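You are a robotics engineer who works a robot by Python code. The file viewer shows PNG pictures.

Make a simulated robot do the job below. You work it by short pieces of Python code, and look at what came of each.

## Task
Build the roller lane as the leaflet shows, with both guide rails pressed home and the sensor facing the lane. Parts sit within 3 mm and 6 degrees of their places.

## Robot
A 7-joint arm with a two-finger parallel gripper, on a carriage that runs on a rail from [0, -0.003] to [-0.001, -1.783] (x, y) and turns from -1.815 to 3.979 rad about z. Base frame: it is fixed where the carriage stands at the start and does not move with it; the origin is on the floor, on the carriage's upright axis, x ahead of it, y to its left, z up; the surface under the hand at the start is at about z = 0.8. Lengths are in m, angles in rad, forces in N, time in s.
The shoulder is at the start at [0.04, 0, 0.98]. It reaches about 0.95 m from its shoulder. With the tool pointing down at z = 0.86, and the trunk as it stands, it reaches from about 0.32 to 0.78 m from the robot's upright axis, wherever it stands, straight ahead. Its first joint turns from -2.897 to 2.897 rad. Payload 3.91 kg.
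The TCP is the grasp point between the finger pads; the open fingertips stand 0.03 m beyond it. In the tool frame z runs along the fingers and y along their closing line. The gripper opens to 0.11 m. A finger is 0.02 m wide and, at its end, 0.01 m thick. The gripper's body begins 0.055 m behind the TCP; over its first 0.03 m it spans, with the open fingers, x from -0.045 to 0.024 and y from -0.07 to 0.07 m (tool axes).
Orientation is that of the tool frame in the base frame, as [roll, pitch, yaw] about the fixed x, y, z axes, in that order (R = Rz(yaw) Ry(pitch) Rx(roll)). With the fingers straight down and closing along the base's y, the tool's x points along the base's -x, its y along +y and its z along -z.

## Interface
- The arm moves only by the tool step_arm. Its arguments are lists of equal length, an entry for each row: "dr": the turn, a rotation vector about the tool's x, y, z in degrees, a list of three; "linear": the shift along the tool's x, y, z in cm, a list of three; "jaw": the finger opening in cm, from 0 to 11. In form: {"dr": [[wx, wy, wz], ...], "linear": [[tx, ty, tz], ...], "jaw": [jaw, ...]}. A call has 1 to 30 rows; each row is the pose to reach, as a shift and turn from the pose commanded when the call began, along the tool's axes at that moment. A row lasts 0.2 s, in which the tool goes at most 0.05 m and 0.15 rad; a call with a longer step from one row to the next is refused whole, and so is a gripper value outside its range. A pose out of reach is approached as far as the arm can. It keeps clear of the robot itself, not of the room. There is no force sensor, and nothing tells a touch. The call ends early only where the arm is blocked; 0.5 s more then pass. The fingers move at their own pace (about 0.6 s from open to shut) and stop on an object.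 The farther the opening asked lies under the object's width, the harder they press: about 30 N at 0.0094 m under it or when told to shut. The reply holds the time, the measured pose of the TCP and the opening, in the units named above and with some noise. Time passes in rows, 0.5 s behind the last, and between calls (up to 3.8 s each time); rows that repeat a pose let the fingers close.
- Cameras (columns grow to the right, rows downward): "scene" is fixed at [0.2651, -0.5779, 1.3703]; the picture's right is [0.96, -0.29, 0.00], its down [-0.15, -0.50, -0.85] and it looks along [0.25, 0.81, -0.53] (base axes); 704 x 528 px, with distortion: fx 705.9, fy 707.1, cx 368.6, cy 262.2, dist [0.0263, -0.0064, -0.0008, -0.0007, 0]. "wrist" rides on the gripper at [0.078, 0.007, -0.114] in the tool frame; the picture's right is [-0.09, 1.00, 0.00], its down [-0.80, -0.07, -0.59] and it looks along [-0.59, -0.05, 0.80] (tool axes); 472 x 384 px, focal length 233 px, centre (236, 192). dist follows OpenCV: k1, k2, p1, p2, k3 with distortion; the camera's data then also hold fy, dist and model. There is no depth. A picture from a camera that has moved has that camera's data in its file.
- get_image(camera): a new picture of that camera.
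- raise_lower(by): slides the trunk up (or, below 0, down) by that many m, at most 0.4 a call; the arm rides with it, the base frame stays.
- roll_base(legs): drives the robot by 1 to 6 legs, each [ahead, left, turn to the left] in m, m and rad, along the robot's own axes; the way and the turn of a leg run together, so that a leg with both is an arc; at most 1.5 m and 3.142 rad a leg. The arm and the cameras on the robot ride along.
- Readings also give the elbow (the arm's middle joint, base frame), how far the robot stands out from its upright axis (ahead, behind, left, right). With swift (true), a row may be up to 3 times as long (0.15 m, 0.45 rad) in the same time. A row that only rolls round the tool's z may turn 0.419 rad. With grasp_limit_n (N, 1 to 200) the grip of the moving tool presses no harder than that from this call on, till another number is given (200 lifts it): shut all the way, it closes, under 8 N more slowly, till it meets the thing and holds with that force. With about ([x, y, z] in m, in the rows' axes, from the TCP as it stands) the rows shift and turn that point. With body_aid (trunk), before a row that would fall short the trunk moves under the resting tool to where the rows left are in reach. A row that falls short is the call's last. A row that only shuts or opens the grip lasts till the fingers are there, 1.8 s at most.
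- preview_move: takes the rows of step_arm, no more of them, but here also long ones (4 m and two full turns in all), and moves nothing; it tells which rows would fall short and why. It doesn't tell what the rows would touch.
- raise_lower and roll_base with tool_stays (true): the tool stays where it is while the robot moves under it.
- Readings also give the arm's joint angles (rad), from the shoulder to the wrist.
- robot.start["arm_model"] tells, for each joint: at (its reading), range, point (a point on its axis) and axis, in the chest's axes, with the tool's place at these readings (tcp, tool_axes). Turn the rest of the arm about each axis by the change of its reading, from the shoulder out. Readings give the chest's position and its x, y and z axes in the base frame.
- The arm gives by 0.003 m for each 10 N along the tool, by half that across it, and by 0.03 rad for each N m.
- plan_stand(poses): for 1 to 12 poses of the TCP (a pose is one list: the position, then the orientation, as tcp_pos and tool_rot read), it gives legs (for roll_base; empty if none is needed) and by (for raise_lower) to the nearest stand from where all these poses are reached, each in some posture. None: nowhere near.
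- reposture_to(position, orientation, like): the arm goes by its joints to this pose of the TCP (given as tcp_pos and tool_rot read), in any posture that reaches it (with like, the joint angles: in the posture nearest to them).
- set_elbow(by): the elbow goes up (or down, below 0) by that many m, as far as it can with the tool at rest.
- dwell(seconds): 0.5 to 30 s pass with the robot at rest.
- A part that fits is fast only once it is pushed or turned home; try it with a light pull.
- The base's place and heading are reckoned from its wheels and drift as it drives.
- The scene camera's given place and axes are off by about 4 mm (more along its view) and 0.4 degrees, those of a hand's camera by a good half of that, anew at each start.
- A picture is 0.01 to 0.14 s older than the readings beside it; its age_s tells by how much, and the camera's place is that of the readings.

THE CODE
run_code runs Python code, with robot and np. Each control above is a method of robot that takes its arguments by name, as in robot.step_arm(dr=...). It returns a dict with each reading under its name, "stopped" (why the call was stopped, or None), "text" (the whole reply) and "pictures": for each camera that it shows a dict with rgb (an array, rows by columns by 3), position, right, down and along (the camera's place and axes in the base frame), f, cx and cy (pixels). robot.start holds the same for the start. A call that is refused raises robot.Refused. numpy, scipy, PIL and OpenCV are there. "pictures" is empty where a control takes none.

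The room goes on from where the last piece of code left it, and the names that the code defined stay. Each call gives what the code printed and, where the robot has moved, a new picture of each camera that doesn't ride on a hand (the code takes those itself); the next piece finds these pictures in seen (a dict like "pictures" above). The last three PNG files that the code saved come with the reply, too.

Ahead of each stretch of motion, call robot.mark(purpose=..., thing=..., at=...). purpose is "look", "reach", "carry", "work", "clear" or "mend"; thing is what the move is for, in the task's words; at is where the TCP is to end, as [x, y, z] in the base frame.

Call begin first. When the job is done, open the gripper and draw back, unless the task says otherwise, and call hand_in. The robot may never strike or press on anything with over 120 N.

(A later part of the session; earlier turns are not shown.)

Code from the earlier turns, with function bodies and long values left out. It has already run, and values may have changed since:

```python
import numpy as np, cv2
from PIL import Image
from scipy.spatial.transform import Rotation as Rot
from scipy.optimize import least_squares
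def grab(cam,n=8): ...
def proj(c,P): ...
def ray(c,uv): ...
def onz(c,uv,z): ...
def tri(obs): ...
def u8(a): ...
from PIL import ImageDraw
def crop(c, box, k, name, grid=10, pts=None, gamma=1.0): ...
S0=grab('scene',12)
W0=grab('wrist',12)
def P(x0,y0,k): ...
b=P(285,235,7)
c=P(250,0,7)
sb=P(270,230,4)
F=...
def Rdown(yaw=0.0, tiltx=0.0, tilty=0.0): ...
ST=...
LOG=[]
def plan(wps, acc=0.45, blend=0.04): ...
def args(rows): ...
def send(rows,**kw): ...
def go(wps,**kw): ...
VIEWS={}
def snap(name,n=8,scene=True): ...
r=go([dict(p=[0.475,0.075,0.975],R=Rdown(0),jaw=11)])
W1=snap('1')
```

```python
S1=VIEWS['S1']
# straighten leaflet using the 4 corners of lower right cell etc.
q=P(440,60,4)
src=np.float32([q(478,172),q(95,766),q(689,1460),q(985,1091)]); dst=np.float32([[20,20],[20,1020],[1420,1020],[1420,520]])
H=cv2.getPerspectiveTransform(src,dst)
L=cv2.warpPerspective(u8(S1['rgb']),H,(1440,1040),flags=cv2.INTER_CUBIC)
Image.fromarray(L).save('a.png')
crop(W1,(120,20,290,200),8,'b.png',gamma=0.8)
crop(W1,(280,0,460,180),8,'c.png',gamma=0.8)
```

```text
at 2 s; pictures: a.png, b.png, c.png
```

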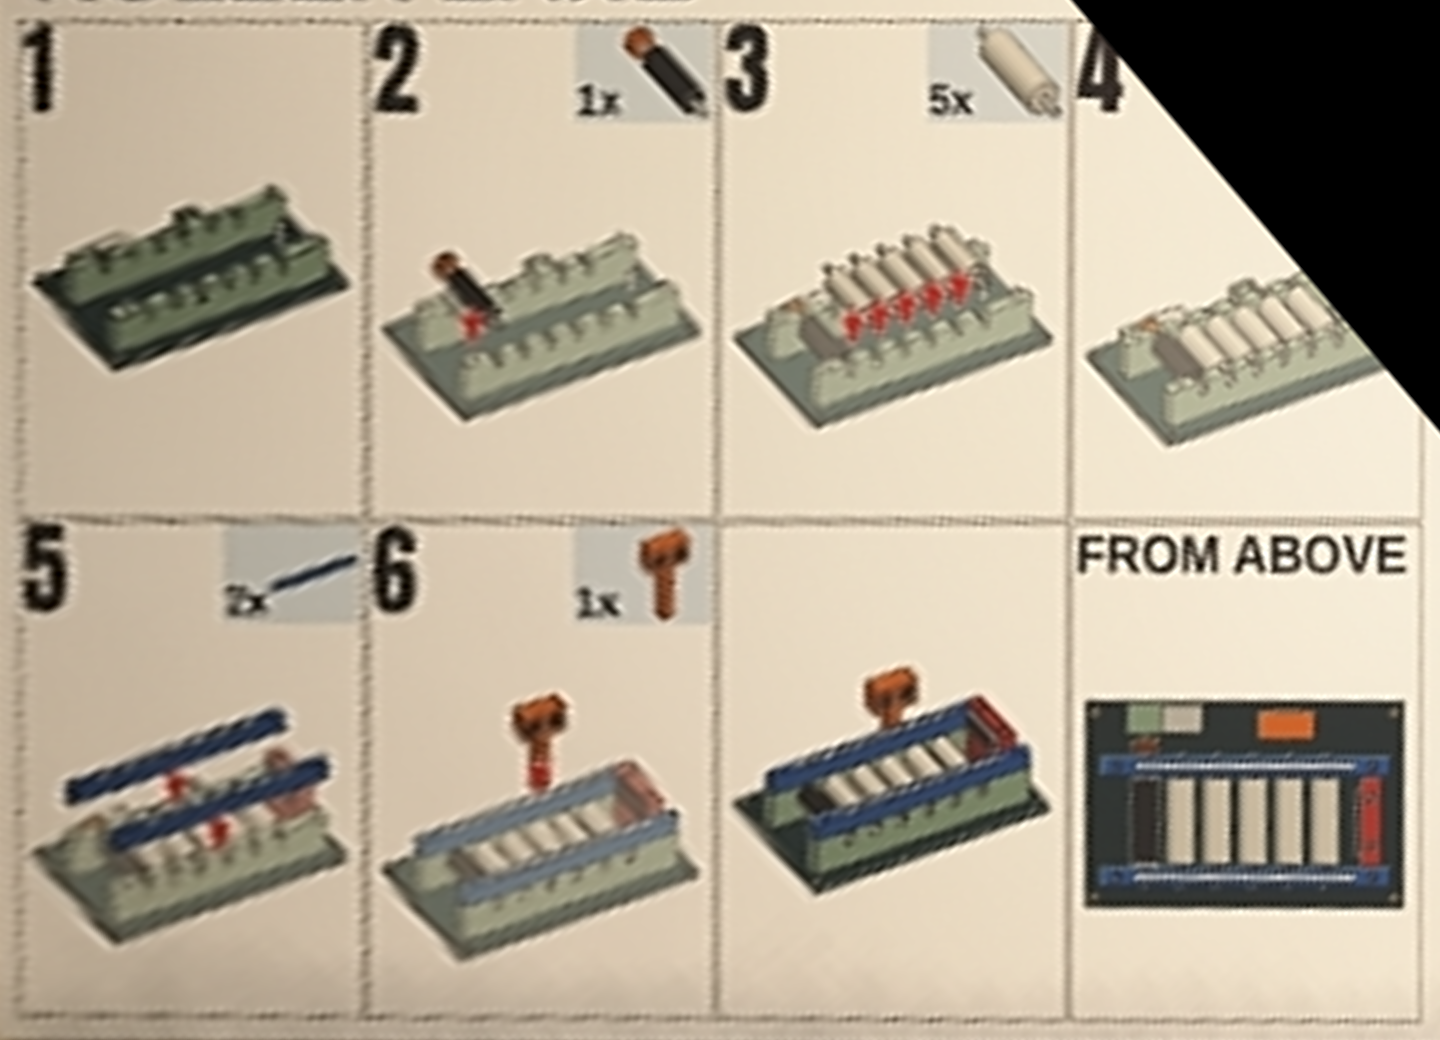

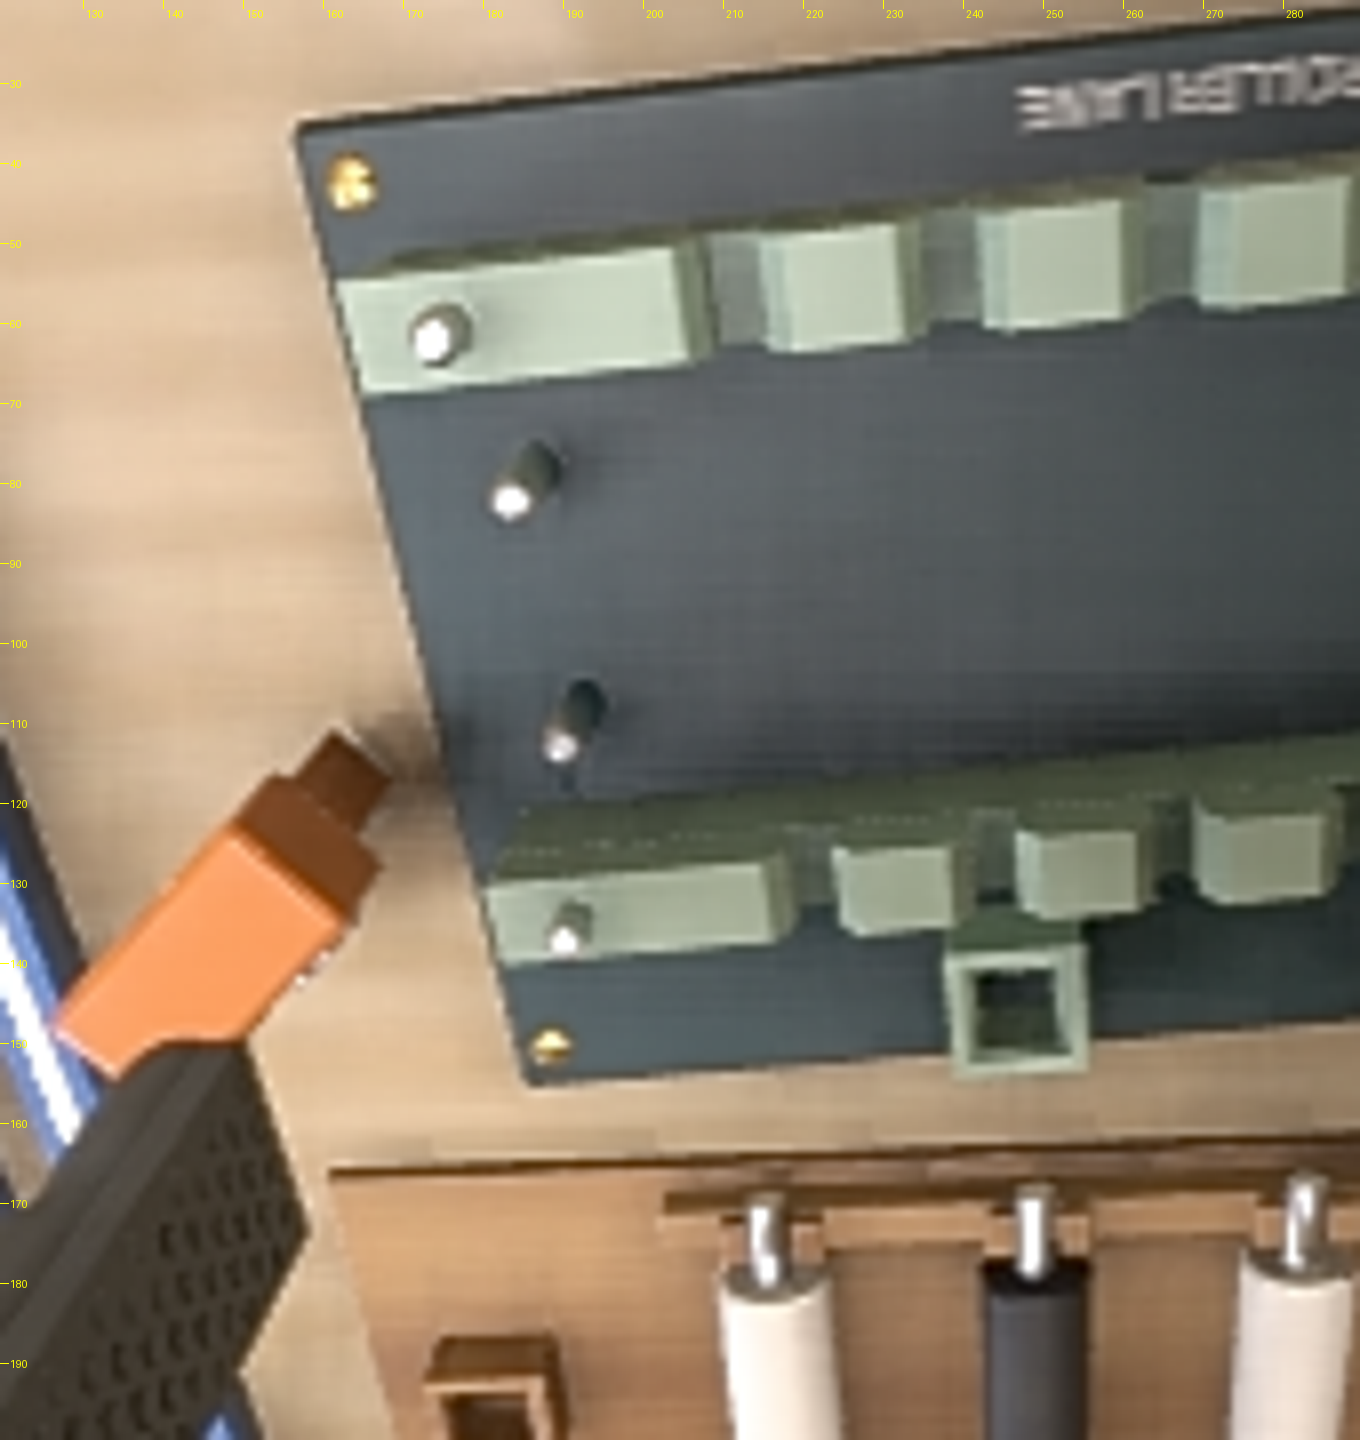

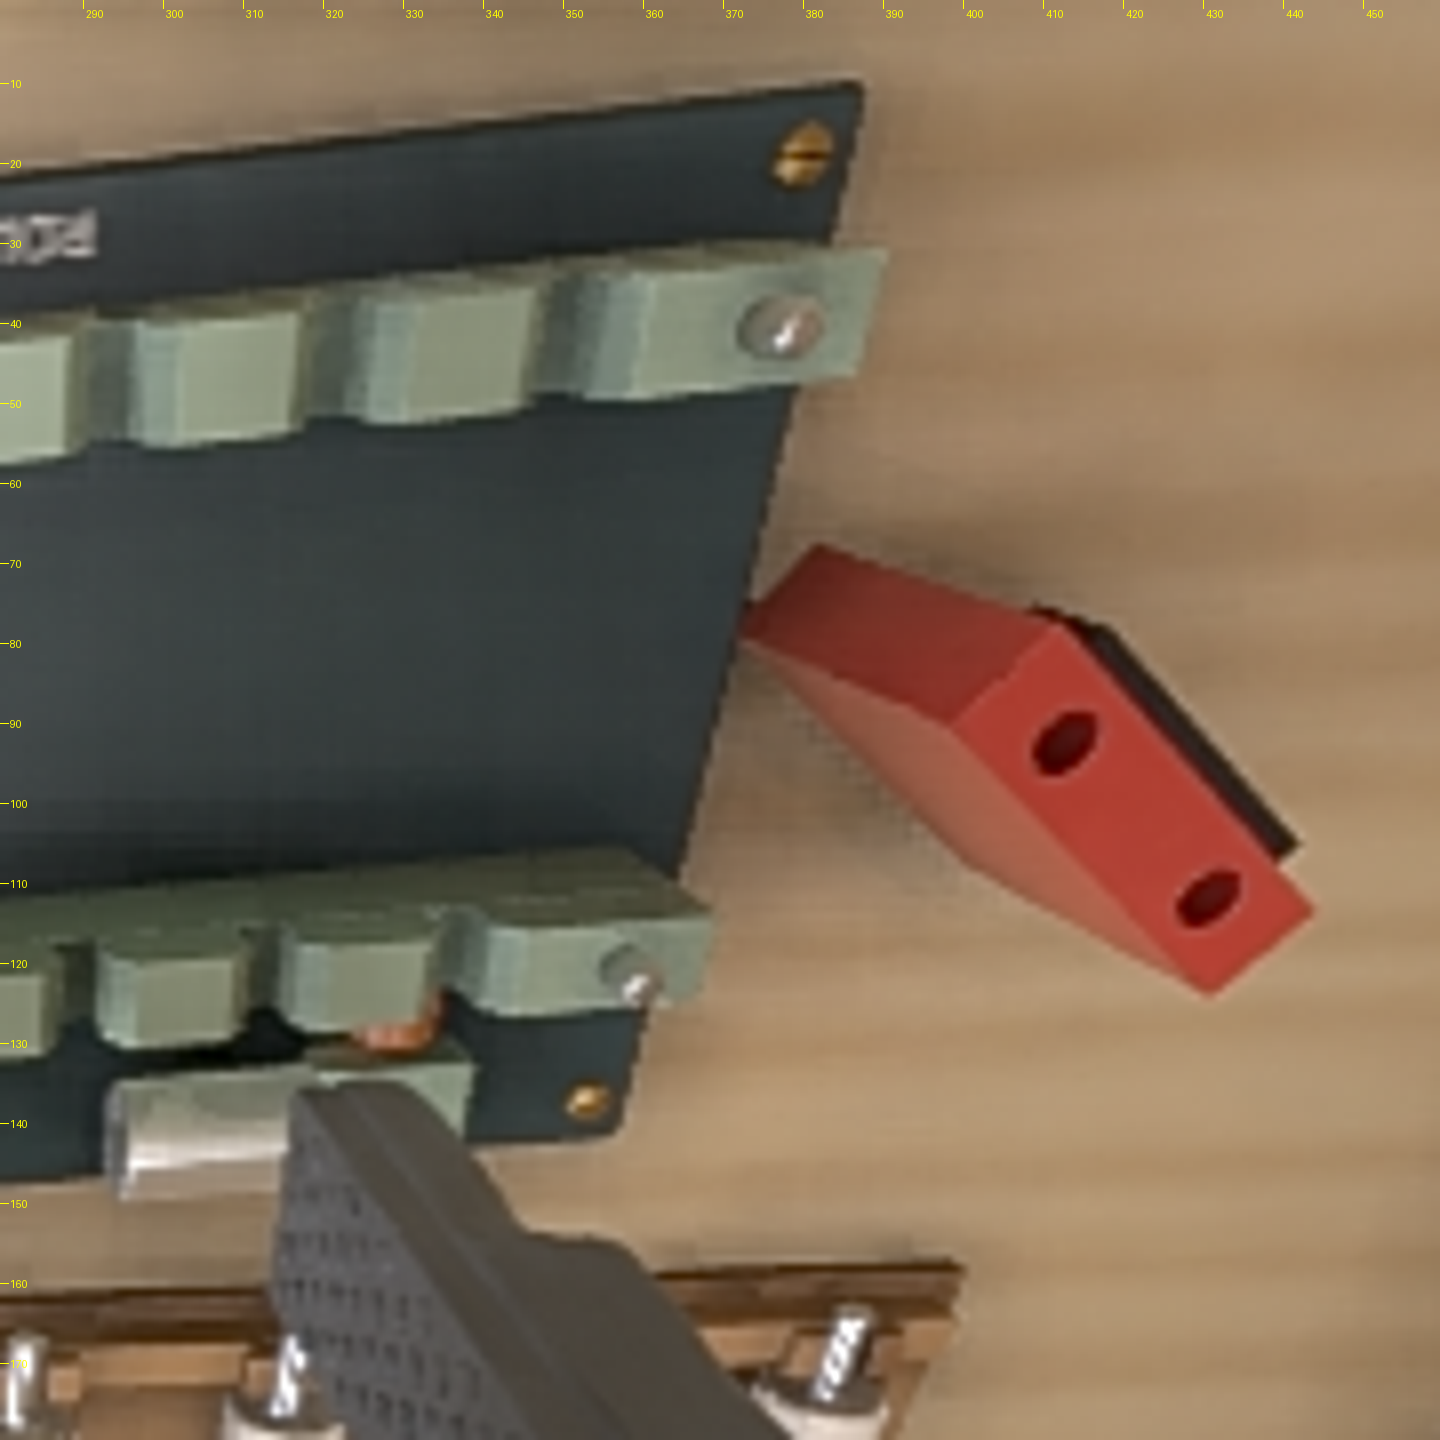

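```python
def camR(c): 
    M=np.array([c['right'],c['down'],c['along']],float).T; U,_,Vt=np.linalg.svd(M); return U@Vt
def toolpose(r): return np.array(r['tcp_pos']),Rot.from_euler('xyz',r['tool_rot']).as_matrix()
for n in ('W0','W1'):
    c=VIEWS[n];p,R=toolpose(c['read']); print(n,R.T@(c['position']-p),'\n',np.round(R.T@camR(c),4))
b0=P(285,235,7); c0=P(250,0,7); sb=P(270,230,4); b=P(120,20,8); c=P(280,0,8); a1=P(0,0,3)
OB={ 'scr--':dict(S0=b0(392,1246),W0=c0(556,184),W1=b(352,182)),'scr+-':dict(S0=b0(1090,1105),W0=c0(489,736),W1=b(550,1046)),
'scr++':dict(S0=b0(702,419),W0=c0(1319,665),W1=c(587,1101)),'scr-+':dict(S0=b0(116,514),W1=c(804,154)),
'A--':dict(S0=b0(432,1067),W0=c0(618,226),W1=b(337,282)),'A+-':dict(S0=b0(503,1057),W0=c0(616,298),W1=b(364,398)),
'A-+':dict(S0=b0(155,393),W1=c(887,250)),'B-+':dict(S0=b0(518,335),W0=c0(1470,516),W1=c(712,916)),
'B+-':dict(W0=c0(567,653),W1=b(503,965)),
'pinA-':dict(S0=b0(447,980),W0=c0(684,261),W1=b(433,343)),'pinA+':dict(S0=b0(198,381),W1=c(794,332)),'pinB+':dict(S0=b0(564,326),W0=c0(1430,552),W1=c(640,985)),'pinB-':dict(W0=c0(624,630),W1=b(565,941)),
'sp1':dict(S0=b0(567,1041),W0=c0(640,365),W1=b(511,502)),'sp2':dict(S0=b0(749,1006),W0=c0(617,517),W1=b(561,748)),
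'rail1a':dict(S0=sb(454,897),W0=c0(203,355),W1=a1(288,237)),'rail1b':dict(S0=sb(1082,765),W0=c0(186,1062)),'rail2a':dict(S0=sb(483,976),W0=c0(86,361),W1=a1(213,241)),'rail2b':dict(S0=sb(1131,839),W0=c0(89,1067),W1=a1(443,623)),
'sen1':dict(S0=b0(771,921),W0=c0(549,533),W1=b(231,826)),'sen2':dict(S0=b0(833,864),W0=c0(591,590),W1=b(343,915)),'sen3':dict(S0=b0(1035,962),W0=c0(440,712)),'sen4':dict(S0=b0(976,1015),W0=c0(399,663),W1=b(55,1031)),
'senb':dict(S0=b0(838,1282),W0=c0(420,527),W1=b(338,730)),
'st1':dict(S0=b0(370,245),W1=c(950,724)),'st2':dict(S0=b0(489,112),W1=c(1210,996)),'st3':dict(S0=b0(432,98),W1=c(1316,910)),'sth1':dict(S0=b0(367,205),W1=c(1065,743)),'sth2':dict(S0=b0(435,131),W1=c(1209,898)),'stb':dict(S0=b0(315,459),W1=c(820,544)),
'tray--':dict(S0=sb(815,750),W0=c0(312,828),W1=b(330,1172)),'tray-+':dict(S0=b0(766,232),W0=c0(1526,780),W1=c(965,1268)),
'sock++':dict(S0=b0(932,716),W0=c0(862,736),W1=b(1088,1072)),'sock-+':dict(S0=b0(827,732),W0=c0(877,650),W1=b(1087,946)),'sock--':dict(S0=b0(860,797),W0=c0(778,655),W1=b(945,953)),'sock+-':dict(S0=b0(968,782),W0=c0(766,741),W1=b(956,1079)),
'r0a':dict(S0=sb(726,538),W0=c0(609,843),W1=b(765,1203)),'r1a':dict(S0=b0(1083,746),W0=c0(779,835),W1=b(1035,1194)),'r2a':dict(S0=b0(1003,602),W0=c0(950,828),W1=b(1307,1185)),'r5a':dict(S0=b0(802,231),W0=c0(1467,808),W1=c(853,1315)),
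}
def adj(c,d):
    c=dict(c);R=camR(c); c['position']=np.array(c['position'])+R@d[:3]; R=R@Rot.from_rotvec(d[3:6]).as_matrix()
    c['right'],c['down'],c['along']=R.T; return c
names=list(OB); X0=np.array([tri([(VIEWS[v],uv) for v,uv in OB[n].items()])[0] for n in names])
def res(x):
    dw,ds=x[:6],x[6:12];X=dict(zip(names,x[12:].reshape(-1,3)))
    C={v:adj(VIEWS[v],dw if v[0]=='W' else ds) for v in ('W0','W1','S0')}
    r=[dw[:3]/0.002,dw[3:]/0.004,ds[:3]/0.004,ds[3:]/0.007]
    for n in names:
        for v,uv in OB[n].items(): r.append((proj(C[v],X[n])-uv)/0.35)
    for g in (['scr--','scr+-','scr++','scr-+'],['A--','A+-','A-+','B-+','B+-'],['rail1a','rail1b','rail2a','rail2b'],['r0a','r1a','r2a','r5a'],['sen1','sen2','sen3','sen4'],['st1','st2','st3','sth1','sth2'],['sock++','sock-+','sock--','sock+-'],['pinA-','pinA+','pinB+','pinB-'],['senb','stb']):
        z=np.array([X[n][2] for n in g]); r.append((z-z.mean())/0.0002)
    return np.concatenate(r)
o=least_squares(res,np.r_[np.zeros(12),X0.ravel()],loss='soft_l1',x_scale=0.001)
print(np.round(o.x[:12]*1e3,2),np.sqrt(np.mean(o.fun**2)))
XP=dict(zip(names,o.x[12:].reshape(-1,3)))
for n in names: print(n,np.round(XP[n]*1e3,1))
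DW0,DS0=o.x[:6].copy(),o.x[6:12].copy()
crop(W1,(100,120,360,230),6,'a.png',gamma=0.6)
crop(S1,(340,190,440,320),10,'b.png',gamma=0.8)
crop(S0,(400,130,540,300),8,'c.png',gamma=0.8)
```

```text
W0 [ 0.07703374  0.00662255 -0.11484226] 
 [[-8.860e-02 -7.992e-01 -5.945e-01]
 [ 9.961e-01 -7.160e-02 -5.220e-02]
 [-9.000e-04 -5.968e-01  8.024e-01]]
W1 [ 0.07783655  0.00534393 -0.11394141] 
 [[-0.0875 -0.7996 -0.5941]
 [ 0.9962 -0.0692 -0.0535]
 [ 0.0016 -0.5965  0.8026]]
[  0.39  -0.67   0.44  -1.61   0.68  -4.64   1.39  -2.02  -3.57   7.37
  -2.3  -11.34] 3.263345977660024
scr-- [409.8   4.7 805.2]
scr+- [532.1   4.9 805.3]
scr++ [531.5 220.4 805.3]
scr-+ [408.7 220.4 805.3]
A-- [417.8   9.1 837.3]
A+- [430.    9.2 837.3]
A-+ [416.9 216.1 837.2]
B-+ [490.6 215.5 837.3]
B+- [503.4   9.9 837.3]
pinA- [424.   20.7 844.9]
pinA+ [423.1 204.3 844.9]
pinB+ [496.4 204.2 844.9]
pinB- [497.5  21.  844.9]
sp1 [444.7  21.8 826.3]
sp2 [476.4  21.8 826.5]
rail1a [435.7 -75.5 812.6]
rail1b [619.2 -76.5 812.6]
rail2a [ 434.7 -103.1  812.6]
rail2b [ 618.5 -105.2  812.5]
sen1 [468.9  -9.1 871.3]
sen2 [481.3   1.3 871.4]
sen3 [505.  -29.4 871.3]
sen4 [492.7 -39.3 871.4]
senb [479.4 -17.8 799.6]
st1 [463.5 228.5 854.5]
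st2 [500.1 272.4 854.5]
st3 [489.9 281.  854.5]
sth1 [466.8 242.8 854.5]
sth2 [487.2 267.2 854.5]
stb [453.4 237.5 799.5]
tray-- [555.2 -40.3 801.2]
tray-+ [569.5 293.5 801.4]
sock++ [535.   93.8 822.5]
sock-+ [514.1  94.2 822.5]
sock-- [513.5  72.6 822.6]
sock+- [534.4  72.7 822.6]
r0a [558.9  38.  816.3]
r1a [561.3  84.1 816.3]
r2a [563.  130.  816.3]
r5a [568.6 267.  816.3]
at 2 s; pictures: a.png, b.png, c.png
```

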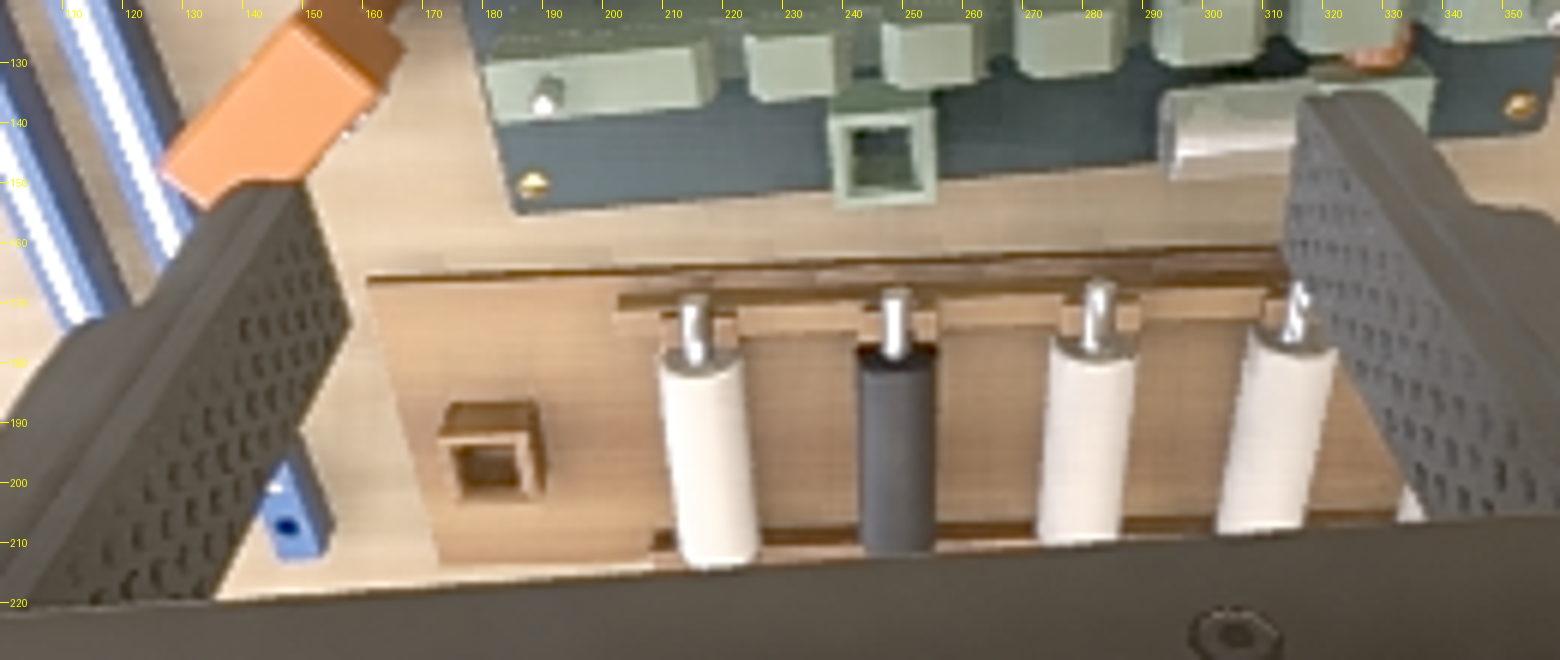

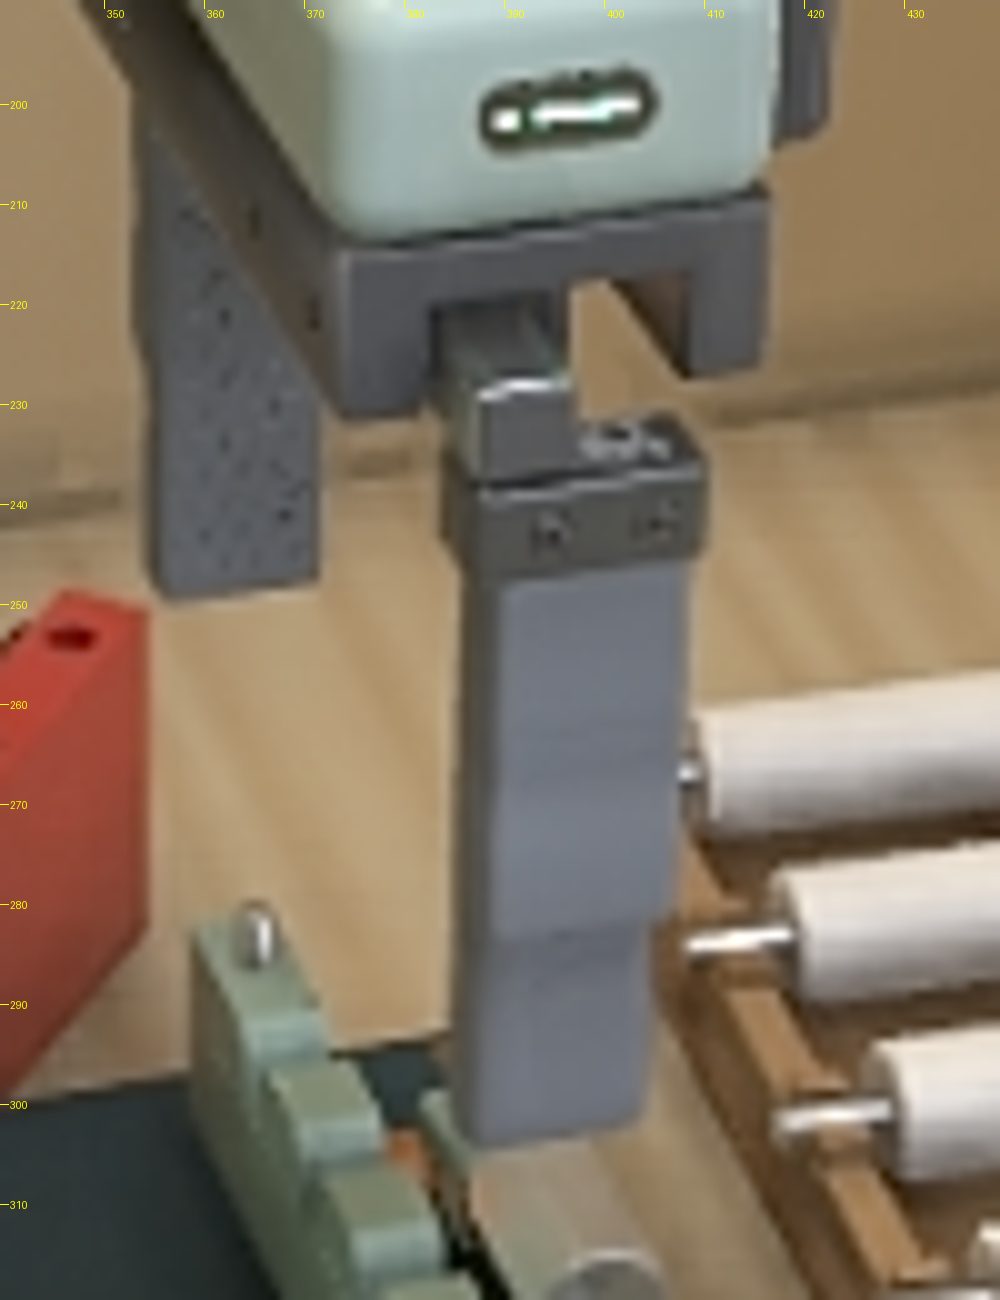

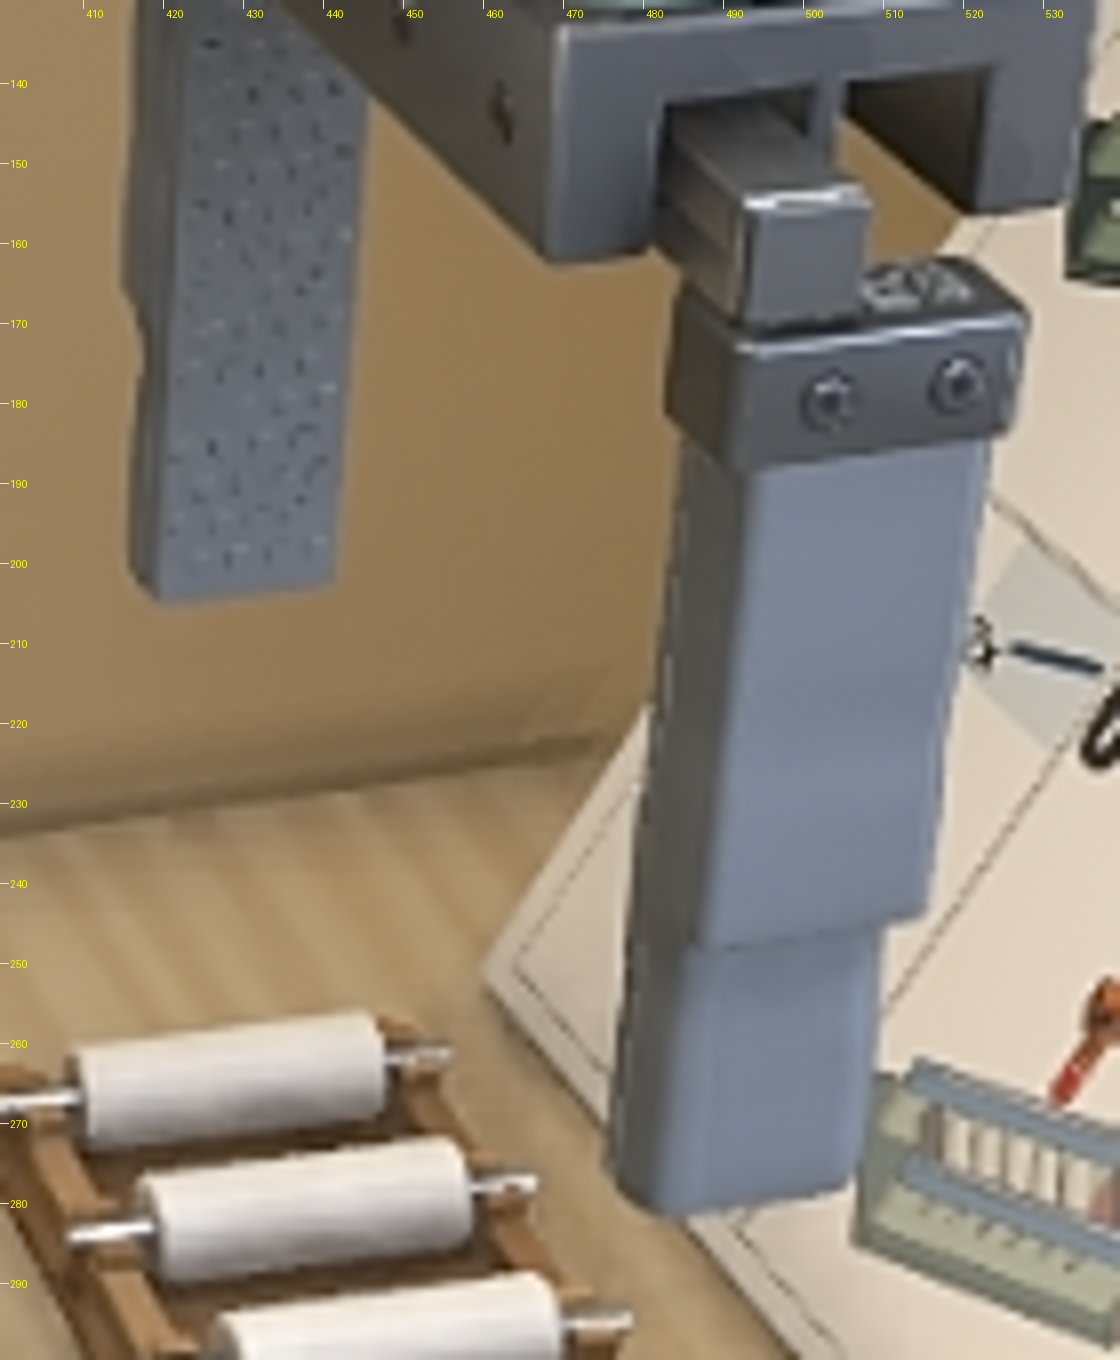

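```python
C={v:adj(VIEWS[v],DW0 if v[0]=='W' else DS0) for v in ('W0','W1','S0')}
for n in names:
    e={v:np.round(proj(C[v],XP[n])-uv,1) for v,uv in OB[n].items()}
    if max(np.abs(x).max() for x in e.values())>0.8: print(n,e)
print(W1['position']-W0['position'], Rot.from_matrix(camR(W1)@camR(W0).T).as_rotvec(degrees=True))
print('cmd', (Rdown(0)*Rot.from_euler('xyz',robot.start['tool_rot']).inv()).as_rotvec(degrees=True))
for i in range(3):
    r=robot.get_image(camera='wrist'); print({k:v for k,v in r.items() if k!='pictures'}, r['pictures']['wrist']['position'],r['pictures']['wrist']['right'])
print(robot.start['pictures']['wrist'].keys(), robot.start['pictures']['wrist']['position'])
# overlay nominal fingers
def fingerpts(p,R,w):
    return np.array([p+R@np.array([x,s*(w/2+t),z]) for s in(-1,1) for x in(-.01,.01) for t in (0,.01) for z in (0.03,)])
p,R=np.array([0.475,0.075,0.975]),Rdown(0).as_matrix()
crop(W1,(100,120,360,230),6,'a.png',gamma=0.6,pts=proj(C['W1'],fingerpts(p,R,.11)))
crop(S1,(340,190,440,320),10,'b.png',gamma=0.8,pts=proj(C['S0'],fingerpts(p,R,.11)))
p,R=toolpose(robot.start)
crop(S0,(400,130,540,300),8,'c.png',gamma=0.8,pts=proj(C['S0'],fingerpts(p,R,.11)))
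```

```text
A-+ {'S0': array([-0., -1.]), 'W1': array([-0.1, -0.1])}
rail2b {'S0': array([-0.1, -0.2]), 'W0': array([ 0.2, -0. ]), 'W1': array([-18. ,   0.7])}
sen2 {'S0': array([-1. ,  0.1]), 'W0': array([-0.3, -0. ]), 'W1': array([0.2, 0.4])}
sock++ {'S0': array([-0. , -0.4]), 'W0': array([-1.2,  0.1]), 'W1': array([ 0.1, -0.2])}
sock-- {'S0': array([-0.2,  0.9]), 'W0': array([1.7, 0.4]), 'W1': array([-0.1,  0.1])}
r5a {'S0': array([0.3, 0.4]), 'W0': array([ 0.1, -0.9]), 'W1': array([0.1, 0.2])}
[ 0.0083  0.2228 -0.1699] [-0.14083821  0.03498919  0.01133843]
cmd [-0.03399049 -0.11458149  0.03399049]
{'stopped': None, 'text': 'taken', 'taken': ''} [0.3974 0.0811 1.089 ] [ 0.0891  0.996  -0.0012]
{'stopped': None, 'text': 'taken', 'taken': ''} [0.3974 0.0811 1.089 ] [ 0.0891  0.996  -0.0012]
{'stopped': None, 'text': 'taken', 'taken': ''} [0.3974 0.0811 1.089 ] [ 0.0891  0.996  -0.0012]
dict_keys(['position', 'right', 'down', 'along', 'f', 'cx', 'cy', 'age_s', 'rgb']) [ 0.3891 -0.1417  1.2589]
at 2 s; pictures: a.png, b.png, c.png
```

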